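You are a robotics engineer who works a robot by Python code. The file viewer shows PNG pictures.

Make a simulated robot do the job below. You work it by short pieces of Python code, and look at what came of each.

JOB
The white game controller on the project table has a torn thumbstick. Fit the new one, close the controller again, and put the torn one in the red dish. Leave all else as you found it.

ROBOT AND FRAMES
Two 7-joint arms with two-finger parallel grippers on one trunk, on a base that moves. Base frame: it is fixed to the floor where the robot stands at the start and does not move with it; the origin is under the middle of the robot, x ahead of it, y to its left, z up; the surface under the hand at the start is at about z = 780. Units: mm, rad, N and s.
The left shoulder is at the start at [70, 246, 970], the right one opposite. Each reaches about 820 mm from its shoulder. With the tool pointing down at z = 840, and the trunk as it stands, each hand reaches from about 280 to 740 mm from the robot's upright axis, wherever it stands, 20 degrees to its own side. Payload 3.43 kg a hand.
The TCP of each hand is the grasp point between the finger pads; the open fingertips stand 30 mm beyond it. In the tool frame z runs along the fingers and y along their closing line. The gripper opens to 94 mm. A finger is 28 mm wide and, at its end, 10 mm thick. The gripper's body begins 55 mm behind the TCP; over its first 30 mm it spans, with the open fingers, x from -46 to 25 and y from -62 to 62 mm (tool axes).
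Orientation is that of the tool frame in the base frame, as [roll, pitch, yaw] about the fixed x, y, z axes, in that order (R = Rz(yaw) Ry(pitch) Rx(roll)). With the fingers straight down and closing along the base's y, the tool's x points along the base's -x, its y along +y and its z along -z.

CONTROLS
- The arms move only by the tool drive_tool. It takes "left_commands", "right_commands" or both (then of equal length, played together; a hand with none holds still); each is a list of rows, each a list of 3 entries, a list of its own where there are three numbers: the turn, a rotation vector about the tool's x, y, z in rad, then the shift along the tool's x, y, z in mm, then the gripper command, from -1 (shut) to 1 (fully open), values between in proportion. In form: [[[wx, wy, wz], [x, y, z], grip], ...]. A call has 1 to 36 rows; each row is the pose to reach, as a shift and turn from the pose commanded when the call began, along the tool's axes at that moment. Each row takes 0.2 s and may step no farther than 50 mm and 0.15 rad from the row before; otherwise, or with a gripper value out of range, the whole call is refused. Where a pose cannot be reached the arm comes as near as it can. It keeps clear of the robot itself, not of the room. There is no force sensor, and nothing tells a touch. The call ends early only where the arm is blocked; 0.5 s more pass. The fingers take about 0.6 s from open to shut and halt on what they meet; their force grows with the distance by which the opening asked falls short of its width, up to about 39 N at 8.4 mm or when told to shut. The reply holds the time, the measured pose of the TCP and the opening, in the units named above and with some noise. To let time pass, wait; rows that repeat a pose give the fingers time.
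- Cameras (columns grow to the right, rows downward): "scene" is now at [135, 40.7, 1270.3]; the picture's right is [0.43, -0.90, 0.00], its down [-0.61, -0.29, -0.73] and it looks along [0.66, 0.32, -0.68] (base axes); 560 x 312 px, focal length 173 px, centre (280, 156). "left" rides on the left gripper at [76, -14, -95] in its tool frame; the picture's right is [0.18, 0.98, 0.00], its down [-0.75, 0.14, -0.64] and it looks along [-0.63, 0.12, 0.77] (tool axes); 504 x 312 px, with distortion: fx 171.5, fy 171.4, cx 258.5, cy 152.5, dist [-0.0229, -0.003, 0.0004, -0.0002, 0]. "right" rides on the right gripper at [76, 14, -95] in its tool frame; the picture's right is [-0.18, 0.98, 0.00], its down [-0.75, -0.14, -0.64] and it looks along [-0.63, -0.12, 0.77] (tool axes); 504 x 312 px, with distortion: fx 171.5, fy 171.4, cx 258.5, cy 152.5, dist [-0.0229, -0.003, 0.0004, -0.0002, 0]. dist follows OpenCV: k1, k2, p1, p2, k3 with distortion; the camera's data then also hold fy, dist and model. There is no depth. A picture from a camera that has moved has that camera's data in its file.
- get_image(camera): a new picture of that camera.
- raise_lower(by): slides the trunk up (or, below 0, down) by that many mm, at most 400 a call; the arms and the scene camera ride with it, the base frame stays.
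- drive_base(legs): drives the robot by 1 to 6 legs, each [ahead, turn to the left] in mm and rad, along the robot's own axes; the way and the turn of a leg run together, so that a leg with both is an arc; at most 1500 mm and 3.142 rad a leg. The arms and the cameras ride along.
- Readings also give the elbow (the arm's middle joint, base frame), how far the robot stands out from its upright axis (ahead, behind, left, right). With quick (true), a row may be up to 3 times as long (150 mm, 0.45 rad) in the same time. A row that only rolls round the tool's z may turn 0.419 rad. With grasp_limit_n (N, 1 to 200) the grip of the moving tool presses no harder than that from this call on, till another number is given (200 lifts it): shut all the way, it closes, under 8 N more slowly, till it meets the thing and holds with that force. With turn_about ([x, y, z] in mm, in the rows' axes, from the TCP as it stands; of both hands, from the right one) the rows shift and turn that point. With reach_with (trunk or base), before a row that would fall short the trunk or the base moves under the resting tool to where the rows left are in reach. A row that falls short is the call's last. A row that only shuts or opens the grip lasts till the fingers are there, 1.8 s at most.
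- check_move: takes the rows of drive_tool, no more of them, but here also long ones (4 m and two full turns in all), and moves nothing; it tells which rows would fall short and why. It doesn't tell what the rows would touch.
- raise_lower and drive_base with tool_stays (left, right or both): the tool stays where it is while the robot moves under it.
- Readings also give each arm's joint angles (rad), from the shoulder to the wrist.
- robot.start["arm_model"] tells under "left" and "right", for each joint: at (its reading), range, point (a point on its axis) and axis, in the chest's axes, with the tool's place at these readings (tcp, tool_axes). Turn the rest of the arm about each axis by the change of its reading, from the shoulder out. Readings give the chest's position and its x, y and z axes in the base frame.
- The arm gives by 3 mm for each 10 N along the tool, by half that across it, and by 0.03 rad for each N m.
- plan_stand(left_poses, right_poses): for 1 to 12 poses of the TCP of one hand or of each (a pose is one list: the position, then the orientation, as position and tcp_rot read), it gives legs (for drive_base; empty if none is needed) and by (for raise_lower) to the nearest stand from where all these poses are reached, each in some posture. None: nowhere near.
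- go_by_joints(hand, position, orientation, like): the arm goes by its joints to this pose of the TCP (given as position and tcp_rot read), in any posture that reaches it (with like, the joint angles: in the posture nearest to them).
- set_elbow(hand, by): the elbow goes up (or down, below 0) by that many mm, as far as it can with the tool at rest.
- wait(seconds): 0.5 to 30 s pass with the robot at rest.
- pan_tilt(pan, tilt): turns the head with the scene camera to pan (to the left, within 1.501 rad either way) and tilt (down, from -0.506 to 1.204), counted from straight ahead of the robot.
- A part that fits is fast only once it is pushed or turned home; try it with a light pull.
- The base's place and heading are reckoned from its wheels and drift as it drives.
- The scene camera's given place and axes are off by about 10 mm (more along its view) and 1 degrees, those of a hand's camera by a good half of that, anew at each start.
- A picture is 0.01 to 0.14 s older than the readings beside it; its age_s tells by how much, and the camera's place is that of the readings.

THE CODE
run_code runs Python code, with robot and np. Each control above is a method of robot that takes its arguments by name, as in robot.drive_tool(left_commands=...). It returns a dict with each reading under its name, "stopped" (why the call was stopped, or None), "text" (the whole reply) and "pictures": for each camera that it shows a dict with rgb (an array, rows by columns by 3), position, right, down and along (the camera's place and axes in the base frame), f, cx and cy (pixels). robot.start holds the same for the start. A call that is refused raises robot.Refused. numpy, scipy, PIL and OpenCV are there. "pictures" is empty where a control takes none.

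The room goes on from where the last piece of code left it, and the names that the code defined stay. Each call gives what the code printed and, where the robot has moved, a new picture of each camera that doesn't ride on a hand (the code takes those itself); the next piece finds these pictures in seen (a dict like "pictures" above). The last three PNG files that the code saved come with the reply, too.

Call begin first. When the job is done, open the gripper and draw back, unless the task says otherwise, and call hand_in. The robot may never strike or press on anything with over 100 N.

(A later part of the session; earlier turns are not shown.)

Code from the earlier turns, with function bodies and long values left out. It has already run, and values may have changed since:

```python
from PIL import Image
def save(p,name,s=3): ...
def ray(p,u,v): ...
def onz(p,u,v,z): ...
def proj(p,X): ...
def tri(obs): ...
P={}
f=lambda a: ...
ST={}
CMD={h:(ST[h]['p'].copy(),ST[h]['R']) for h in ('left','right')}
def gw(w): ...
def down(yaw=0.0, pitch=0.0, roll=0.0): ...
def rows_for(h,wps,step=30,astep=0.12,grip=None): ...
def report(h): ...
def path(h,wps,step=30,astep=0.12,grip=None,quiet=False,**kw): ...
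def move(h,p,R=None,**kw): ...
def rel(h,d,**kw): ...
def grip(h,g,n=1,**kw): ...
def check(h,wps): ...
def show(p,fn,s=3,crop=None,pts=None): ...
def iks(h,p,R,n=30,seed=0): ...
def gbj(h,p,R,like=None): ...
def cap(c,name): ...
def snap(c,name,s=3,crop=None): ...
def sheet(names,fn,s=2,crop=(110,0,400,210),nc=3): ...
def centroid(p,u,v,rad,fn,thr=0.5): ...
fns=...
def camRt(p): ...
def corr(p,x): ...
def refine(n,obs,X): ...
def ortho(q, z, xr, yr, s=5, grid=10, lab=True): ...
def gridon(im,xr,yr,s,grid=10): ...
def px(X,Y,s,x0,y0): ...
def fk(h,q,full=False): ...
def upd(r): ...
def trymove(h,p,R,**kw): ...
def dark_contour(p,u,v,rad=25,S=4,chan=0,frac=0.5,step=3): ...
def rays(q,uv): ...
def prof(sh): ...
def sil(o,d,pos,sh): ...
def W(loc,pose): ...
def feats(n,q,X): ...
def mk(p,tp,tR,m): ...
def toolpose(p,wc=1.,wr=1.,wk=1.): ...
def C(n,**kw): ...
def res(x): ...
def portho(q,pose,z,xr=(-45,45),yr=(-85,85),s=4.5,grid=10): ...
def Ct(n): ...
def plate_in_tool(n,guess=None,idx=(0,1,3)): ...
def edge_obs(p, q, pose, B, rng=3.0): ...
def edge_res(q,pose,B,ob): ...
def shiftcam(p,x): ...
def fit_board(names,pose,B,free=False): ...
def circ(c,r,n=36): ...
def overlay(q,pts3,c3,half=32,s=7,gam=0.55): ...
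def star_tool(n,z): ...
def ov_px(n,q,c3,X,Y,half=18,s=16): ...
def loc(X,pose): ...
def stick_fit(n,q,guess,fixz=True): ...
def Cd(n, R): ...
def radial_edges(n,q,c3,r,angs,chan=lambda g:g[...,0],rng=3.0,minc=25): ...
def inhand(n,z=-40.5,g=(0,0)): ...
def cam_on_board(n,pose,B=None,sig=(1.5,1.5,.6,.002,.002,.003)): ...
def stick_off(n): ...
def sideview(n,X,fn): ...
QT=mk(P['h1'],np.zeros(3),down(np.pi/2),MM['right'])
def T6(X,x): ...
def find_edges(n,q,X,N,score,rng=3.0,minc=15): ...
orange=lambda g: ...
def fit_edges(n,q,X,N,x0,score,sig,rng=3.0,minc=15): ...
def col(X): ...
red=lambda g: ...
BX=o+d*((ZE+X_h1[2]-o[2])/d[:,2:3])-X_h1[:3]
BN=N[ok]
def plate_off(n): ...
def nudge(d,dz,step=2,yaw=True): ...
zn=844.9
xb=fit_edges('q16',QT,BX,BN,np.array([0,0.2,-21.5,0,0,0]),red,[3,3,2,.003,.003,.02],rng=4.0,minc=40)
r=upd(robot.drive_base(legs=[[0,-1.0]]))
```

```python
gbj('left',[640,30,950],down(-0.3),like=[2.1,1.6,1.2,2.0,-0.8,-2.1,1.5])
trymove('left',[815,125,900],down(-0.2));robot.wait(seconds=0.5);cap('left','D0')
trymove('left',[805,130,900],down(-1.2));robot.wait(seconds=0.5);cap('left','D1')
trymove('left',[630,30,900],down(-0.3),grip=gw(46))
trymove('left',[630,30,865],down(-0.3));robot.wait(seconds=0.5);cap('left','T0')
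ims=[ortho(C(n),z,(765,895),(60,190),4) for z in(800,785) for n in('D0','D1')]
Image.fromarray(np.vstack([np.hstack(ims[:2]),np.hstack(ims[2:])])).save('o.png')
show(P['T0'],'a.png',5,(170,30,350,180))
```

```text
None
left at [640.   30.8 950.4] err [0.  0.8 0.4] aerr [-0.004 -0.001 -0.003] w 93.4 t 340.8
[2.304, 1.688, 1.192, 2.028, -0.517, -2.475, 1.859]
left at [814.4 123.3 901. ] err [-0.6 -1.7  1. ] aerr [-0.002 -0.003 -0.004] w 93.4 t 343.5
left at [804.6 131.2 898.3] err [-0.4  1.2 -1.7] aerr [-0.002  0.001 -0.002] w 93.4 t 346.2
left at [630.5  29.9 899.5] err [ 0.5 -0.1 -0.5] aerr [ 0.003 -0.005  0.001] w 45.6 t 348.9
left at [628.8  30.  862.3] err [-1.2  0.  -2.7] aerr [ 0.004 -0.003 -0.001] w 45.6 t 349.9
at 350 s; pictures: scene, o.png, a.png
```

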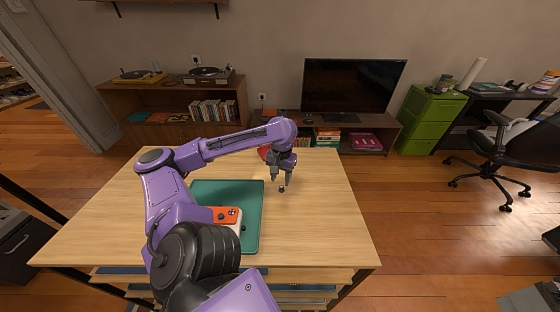

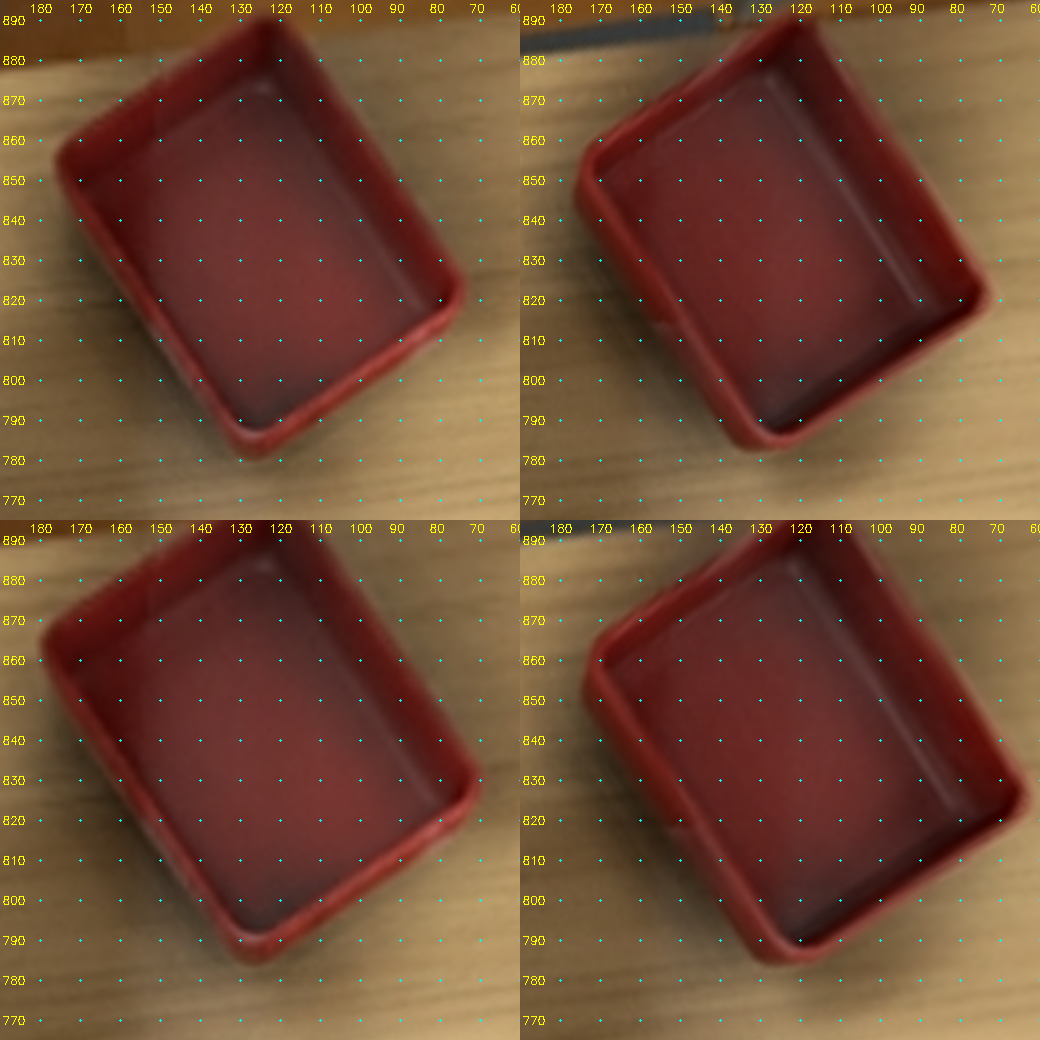

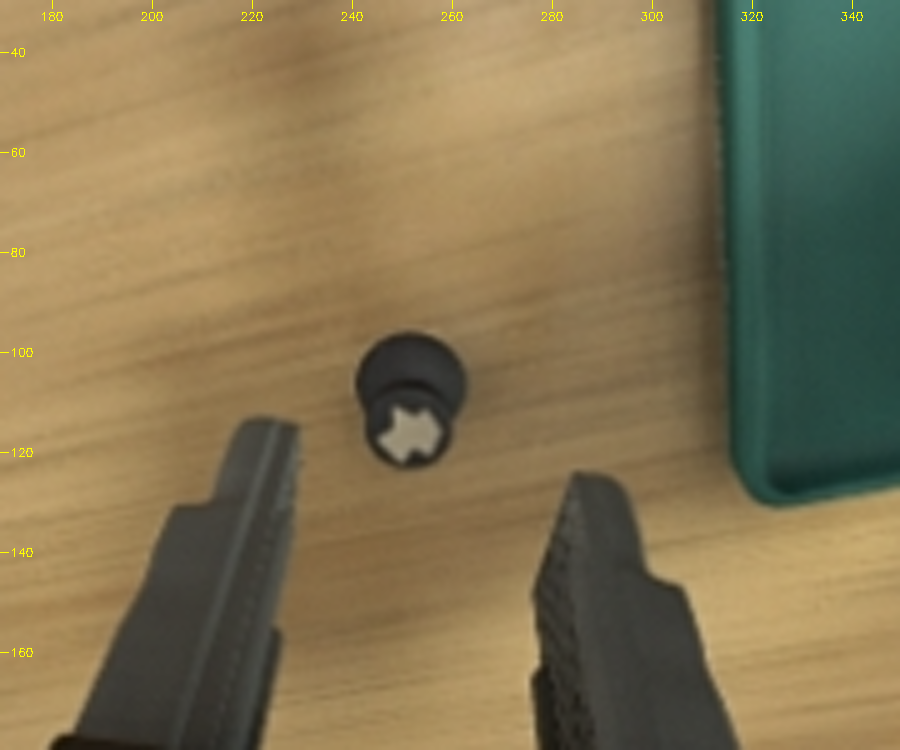

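```python
q=C('T0');TS=onz(q,*centroid(P['T0'],251.5,116,8,fns[2][1]),802.6);print(TS,onz(q,252,106.3,782))
move('left',[TS[0],TS[1],845],step=10)
move('left',[TS[0],TS[1],823],step=8);robot.wait(seconds=0.5);cap('left','T1')
grip('left',-1,grasp_limit_n=15);robot.wait(seconds=0.5);cap('left','T2')
rel('left',[0,0,60],step=15);cap('left','T3')
sheet(['T1','T2','T3'],'a.png',s=6,crop=(205,80,305,180),nc=3)
```

```text
[631.16776716  26.31329217 802.6       ] [629.41927846  26.41882685 782.        ]
left at [631.3  27.6 844.3] err [ 0.1  1.3 -0.7] aerr [ 0.002 -0.003 -0.001] w 45.6 t 351.4
left at [631.1  27.1 822.9] err [-0.1  0.8 -0.1] aerr [ 0.002 -0.003 -0.001] w 45.6 t 352.5
left at [630.8  27.1 823.4] err [-0.4  0.8  0.4] aerr [ 0.002 -0.003 -0.001] w 17.9 t 354.7
left at [631.5  24.5 882.4] err [ 0.3 -1.8 -0.6] aerr [ 0.002 -0.003 -0.001] w 17.9 t 356.5
at 357 s; pictures: scene, a.png
```

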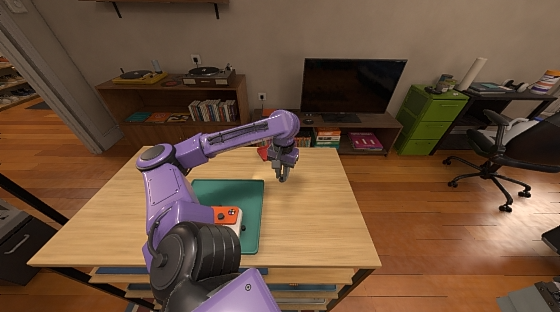

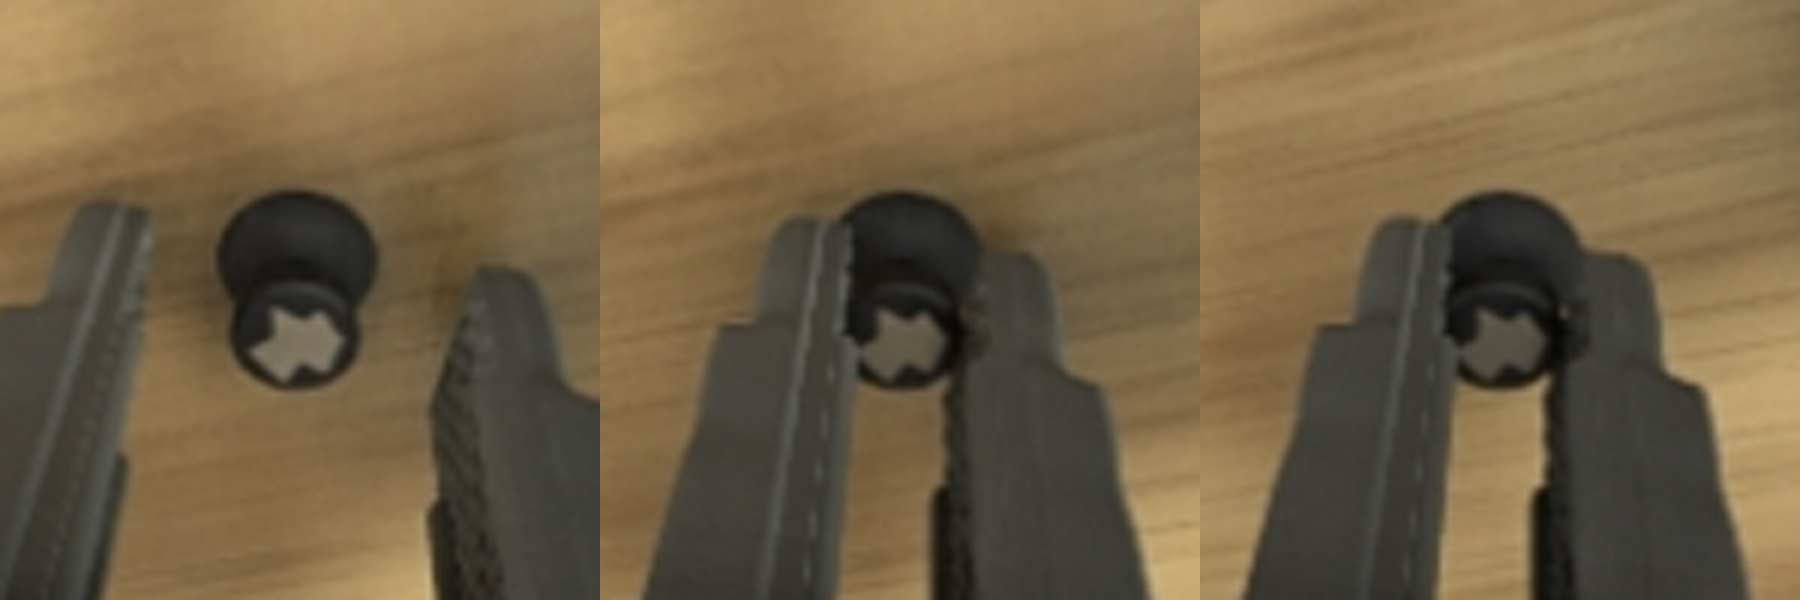

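```python
RD=down(-0.98)
trymove('left',[836,124.5,885],RD,step=25)
move('left',[836,124.5,850],step=10);robot.wait(seconds=0.5);cap('left','T4')
move('left',[836,124.5,831],step=5);cap('left','T5')
sheet(['T4','T5'],'a.png',s=5,crop=(175,50,345,190),nc=2)
```

```text
left at [836.6 125.7 884.7] err [ 0.6  1.2 -0.3] aerr [-0.    -0.003 -0.006] w 17.9 t 359.1
left at [836.7 125.2 849.9] err [ 0.7  0.7 -0.1] aerr [ 0.001 -0.005 -0.002] w 17.9 t 360.4
left at [835.7 124.8 830.7] err [-0.3  0.3 -0.3] aerr [ 0.001 -0.005 -0.002] w 17.9 t 362.0
at 362 s; pictures: scene, a.png
```

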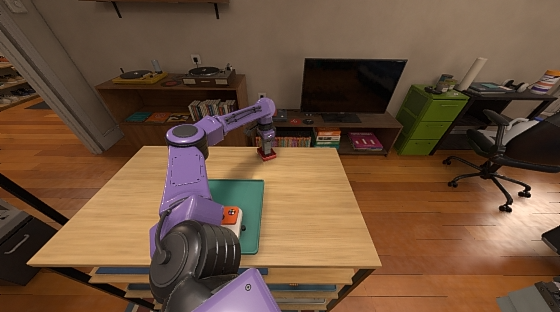

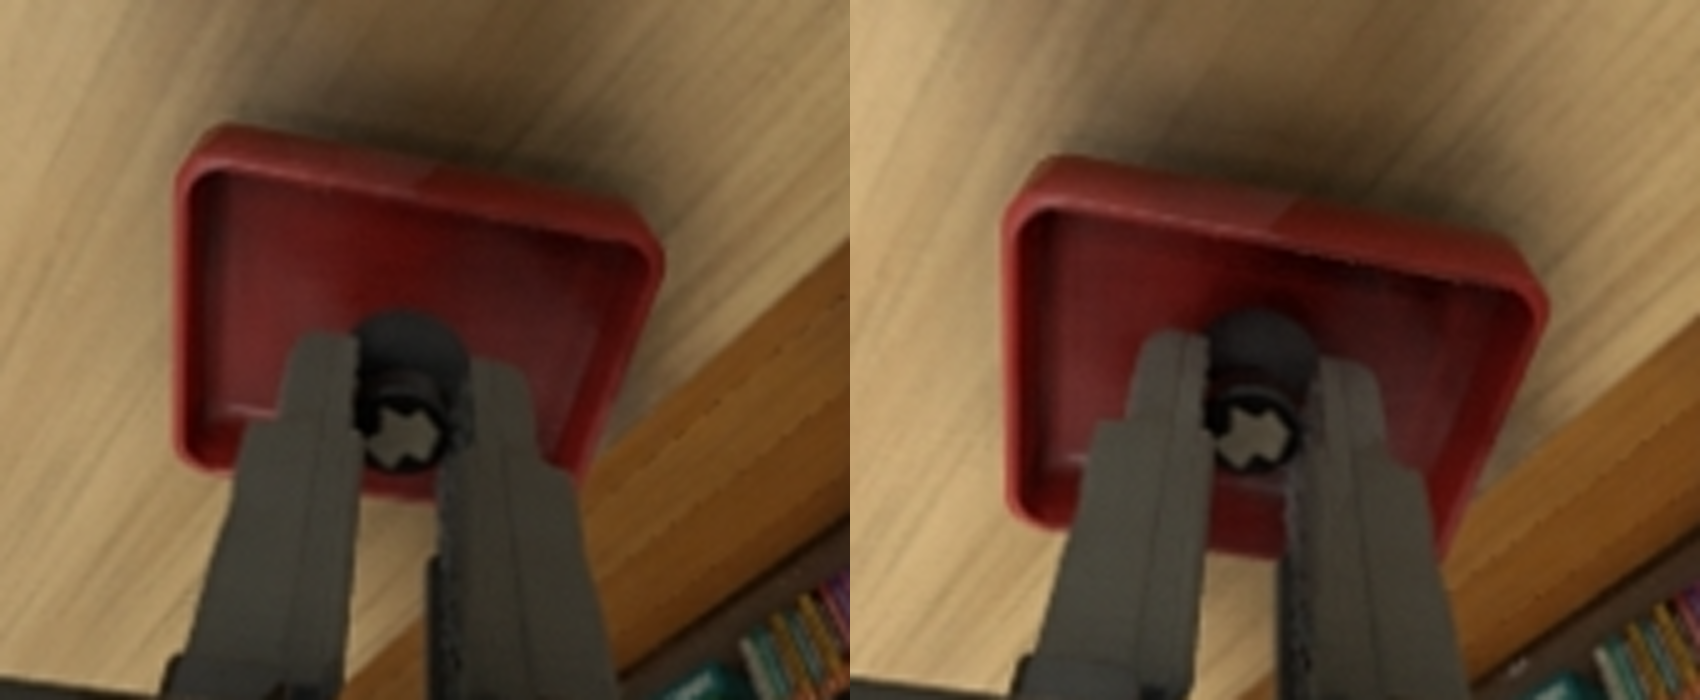

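```python
move('left',[836,124.5,827],step=2);cap('left','T6')
move('left',[836,124.5,824.3],step=1.4);cap('left','T7')
grip('left',gw(23));grip('left',gw(30));cap('left','T8')
rel('left',[0,0,30],step=8);rel('left',[-15,0,45],step=15,grip=1.0);robot.wait(seconds=1);cap('left','T9')
sheet(['T6','T7','T8','T9'],'a.png',s=5,crop=(175,50,345,190),nc=2)
ims=[ortho(C(n),803,(765,895),(60,190),4) for n in('D1','T9')];Image.fromarray(np.hstack(ims)).save('o.png')
```

```text
left at [835.3 124.9 827.3] err [-0.7  0.4  0.3] aerr [ 0.001 -0.005 -0.002] w 17.9 t 362.8
left at [835.3 124.9 827.2] err [-0.7  0.4  2.9] aerr [-0.001 -0.006 -0.002] w 17.9 t 363.4
left at [835.9 124.  824.3] err [-0.1 -0.5  0. ] aerr [-0.001  0.003 -0.004] w 23.0 t 364.1
left at [836.3 124.  823.9] err [ 0.3 -0.5 -0.4] aerr [-0.001  0.003 -0.004] w 29.9 t 364.7
left at [836.3 125.2 854.4] err [0.3 0.7 0.1] aerr [-0.002  0.002 -0.004] w 29.9 t 366.0
left at [821.6 124.8 898.7] err [ 0.6  0.3 -0.6] aerr [-0.003 -0.001 -0.003] w 93.7 t 367.2
at 368 s; pictures: scene, a.png, o.png
```

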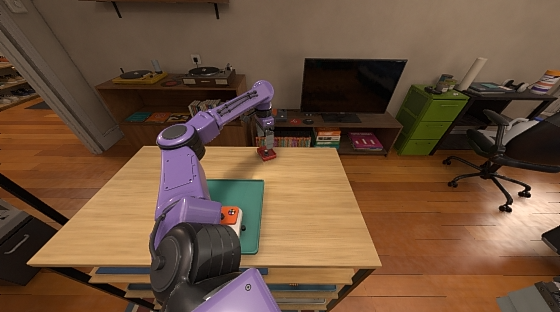

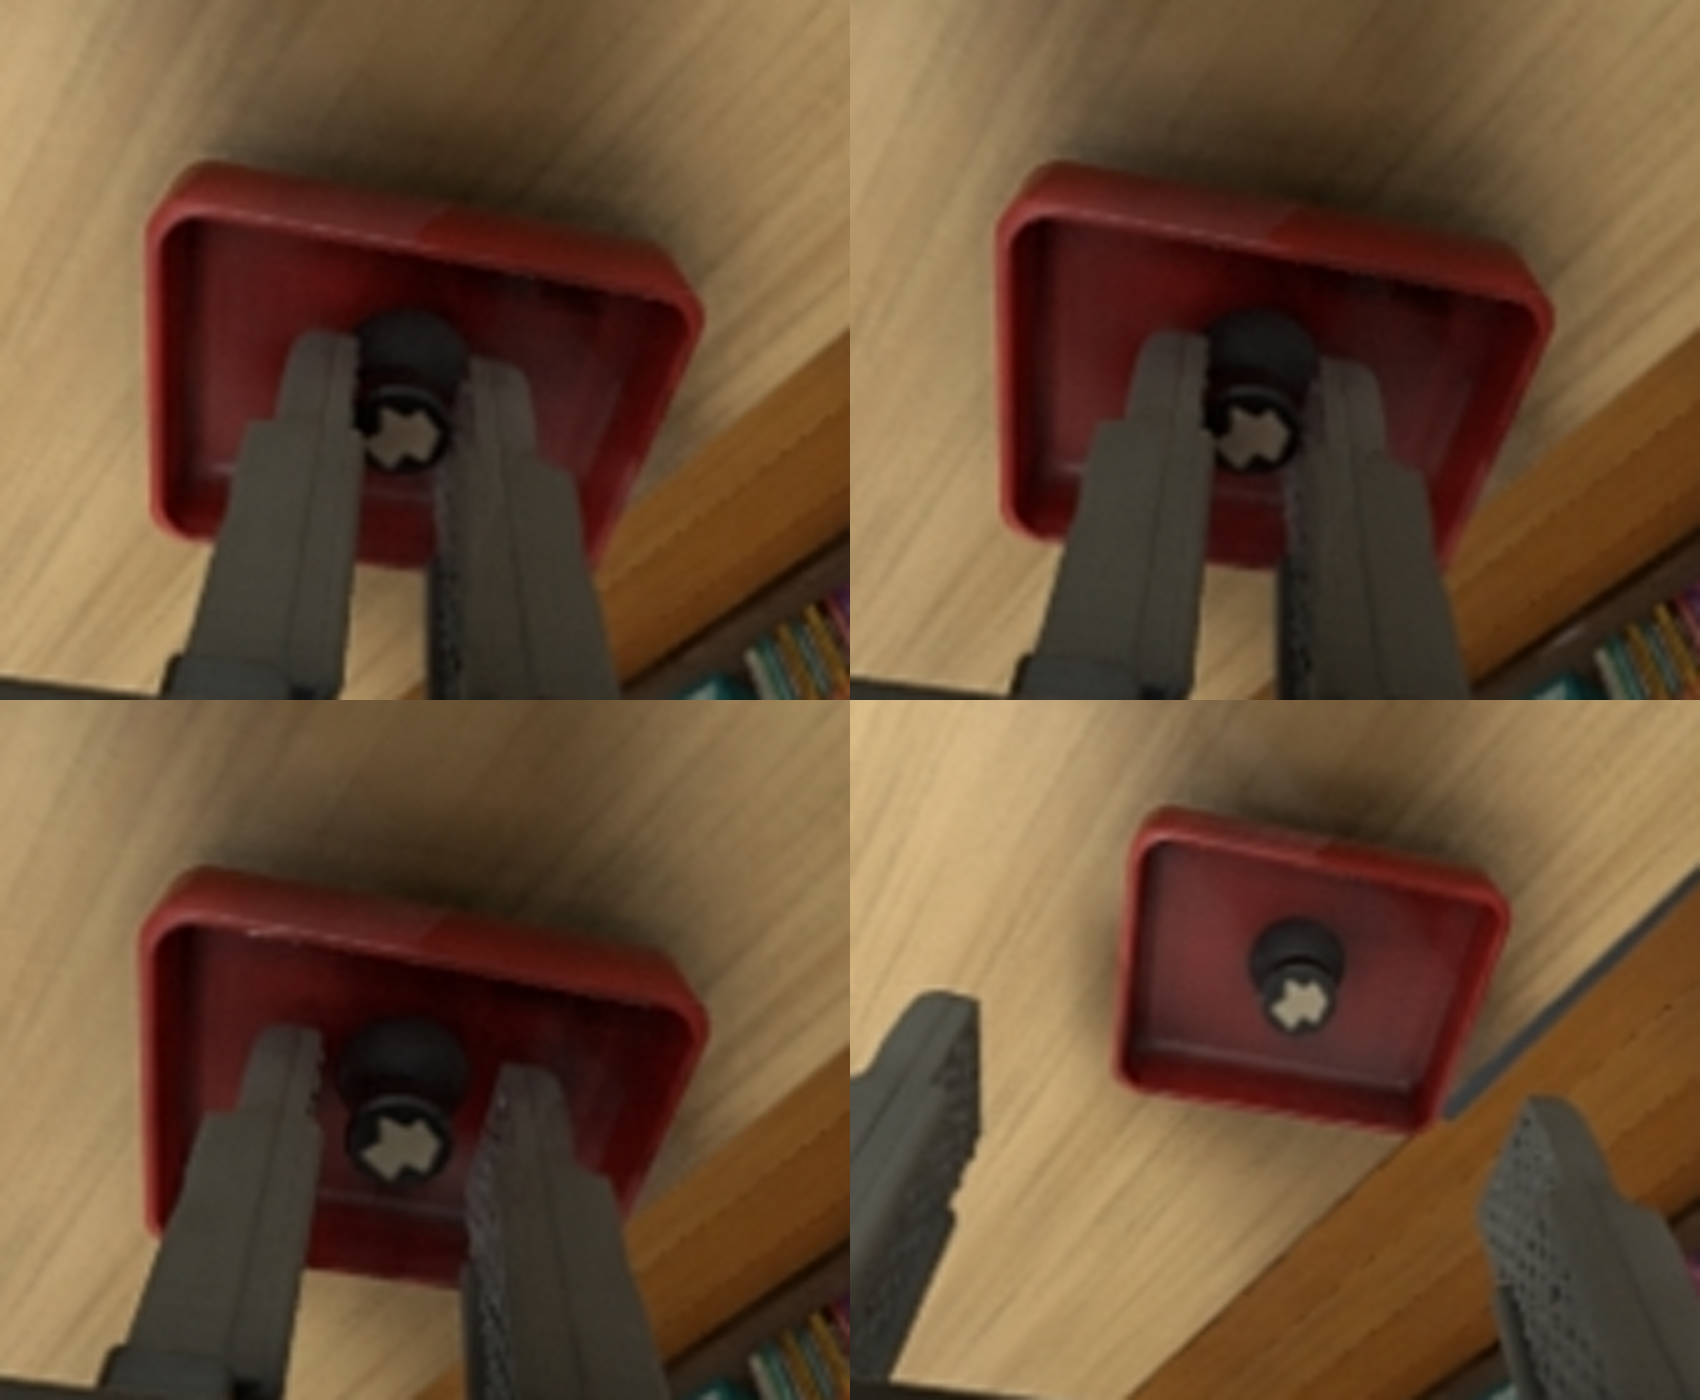

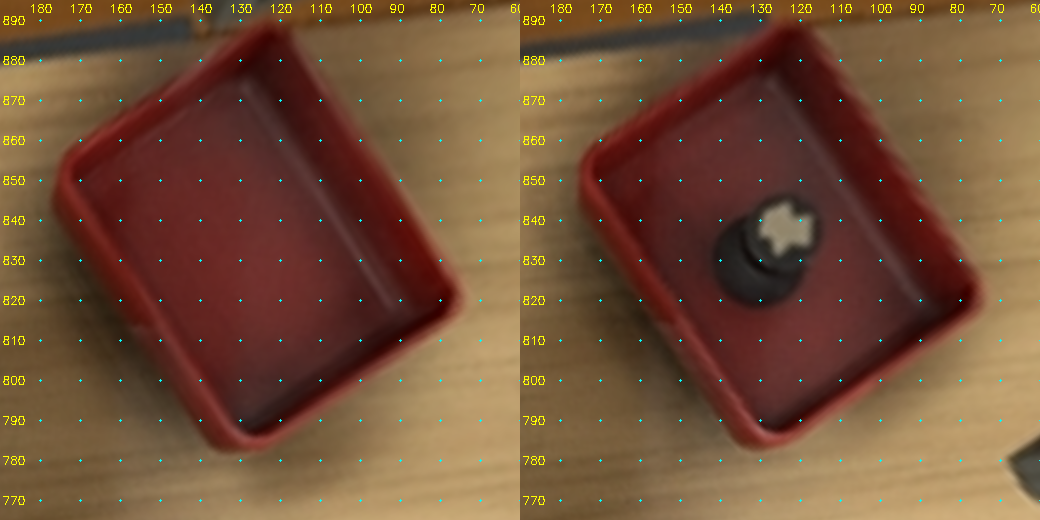

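```python
rel('left',[0,0,70])
trymove('left',[640,-20,1010],down(-0.7))
r=upd(robot.drive_base(legs=[[0,0.82],[-55,0]]));print(r['stopped'])
for h in ('left','right'): CMD[h]=(ST[h]['p'].copy(),ST[h]['R'])
upd(robot.pan_tilt(pan=0.447,tilt=0.749));robot.wait(seconds=1)
snap('scene','final',s=6,crop=(170,100,400,250));print(ST['last']['text'])
```

```text
left at [820.9 122.4 969. ] err [-0.1 -2.1 -0.3] aerr [-0.004  0.    -0.001] w 93.7 t 369.3
left at [ 640.4  -20.6 1010.5] err [ 0.4 -0.6  0.5] aerr [ 0.005 -0.004  0.001] w 93.7 t 371.5
None
taken
at 378 s; pictures: scene, final.png
```

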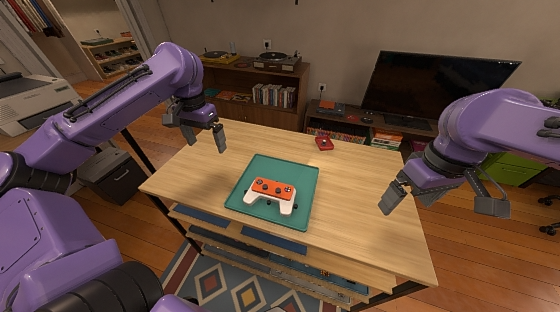

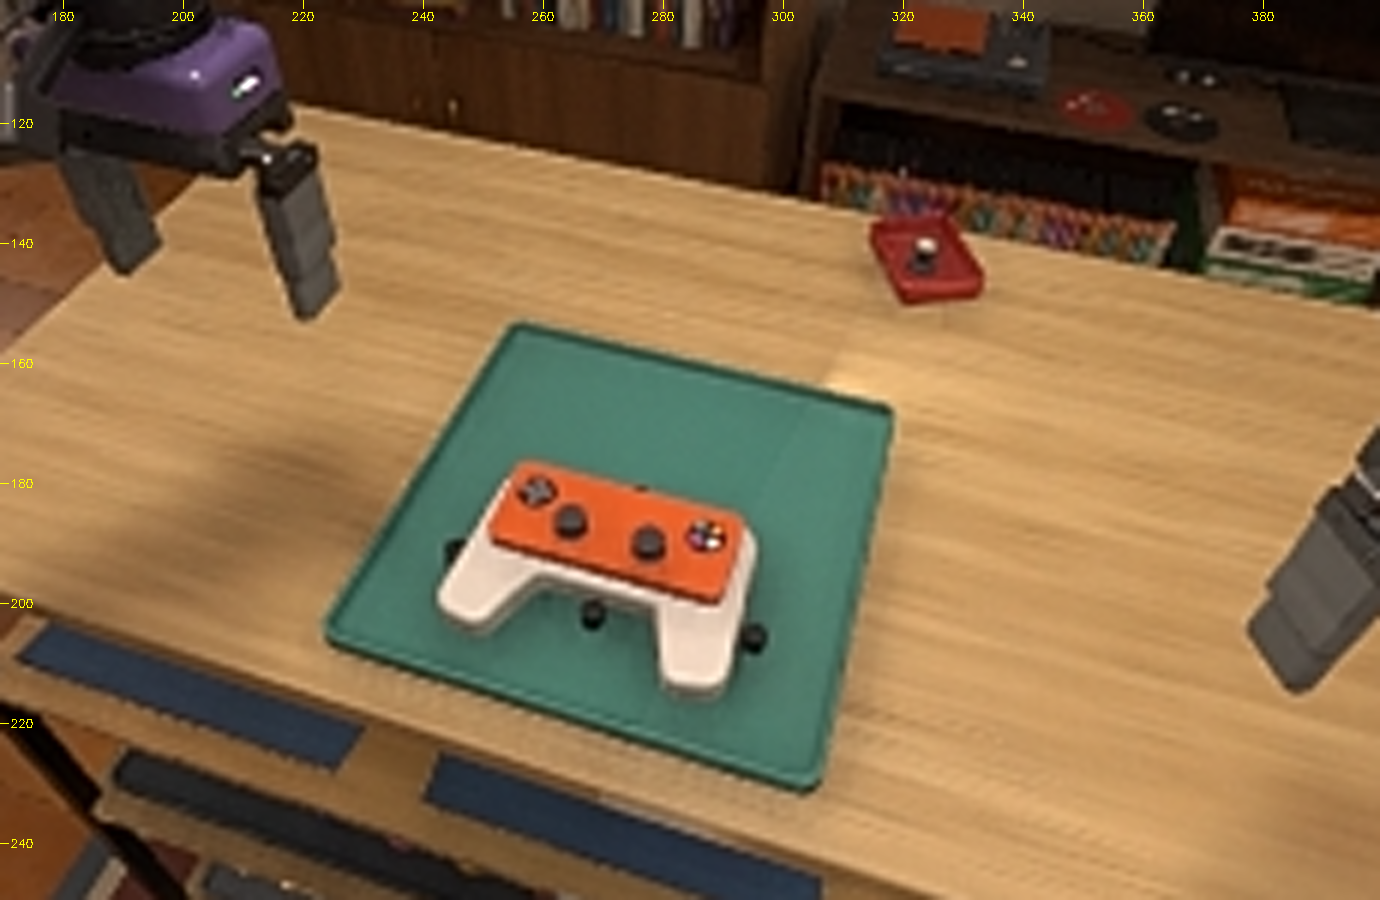

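Request:
hand_in()

```text
Handed in.
```

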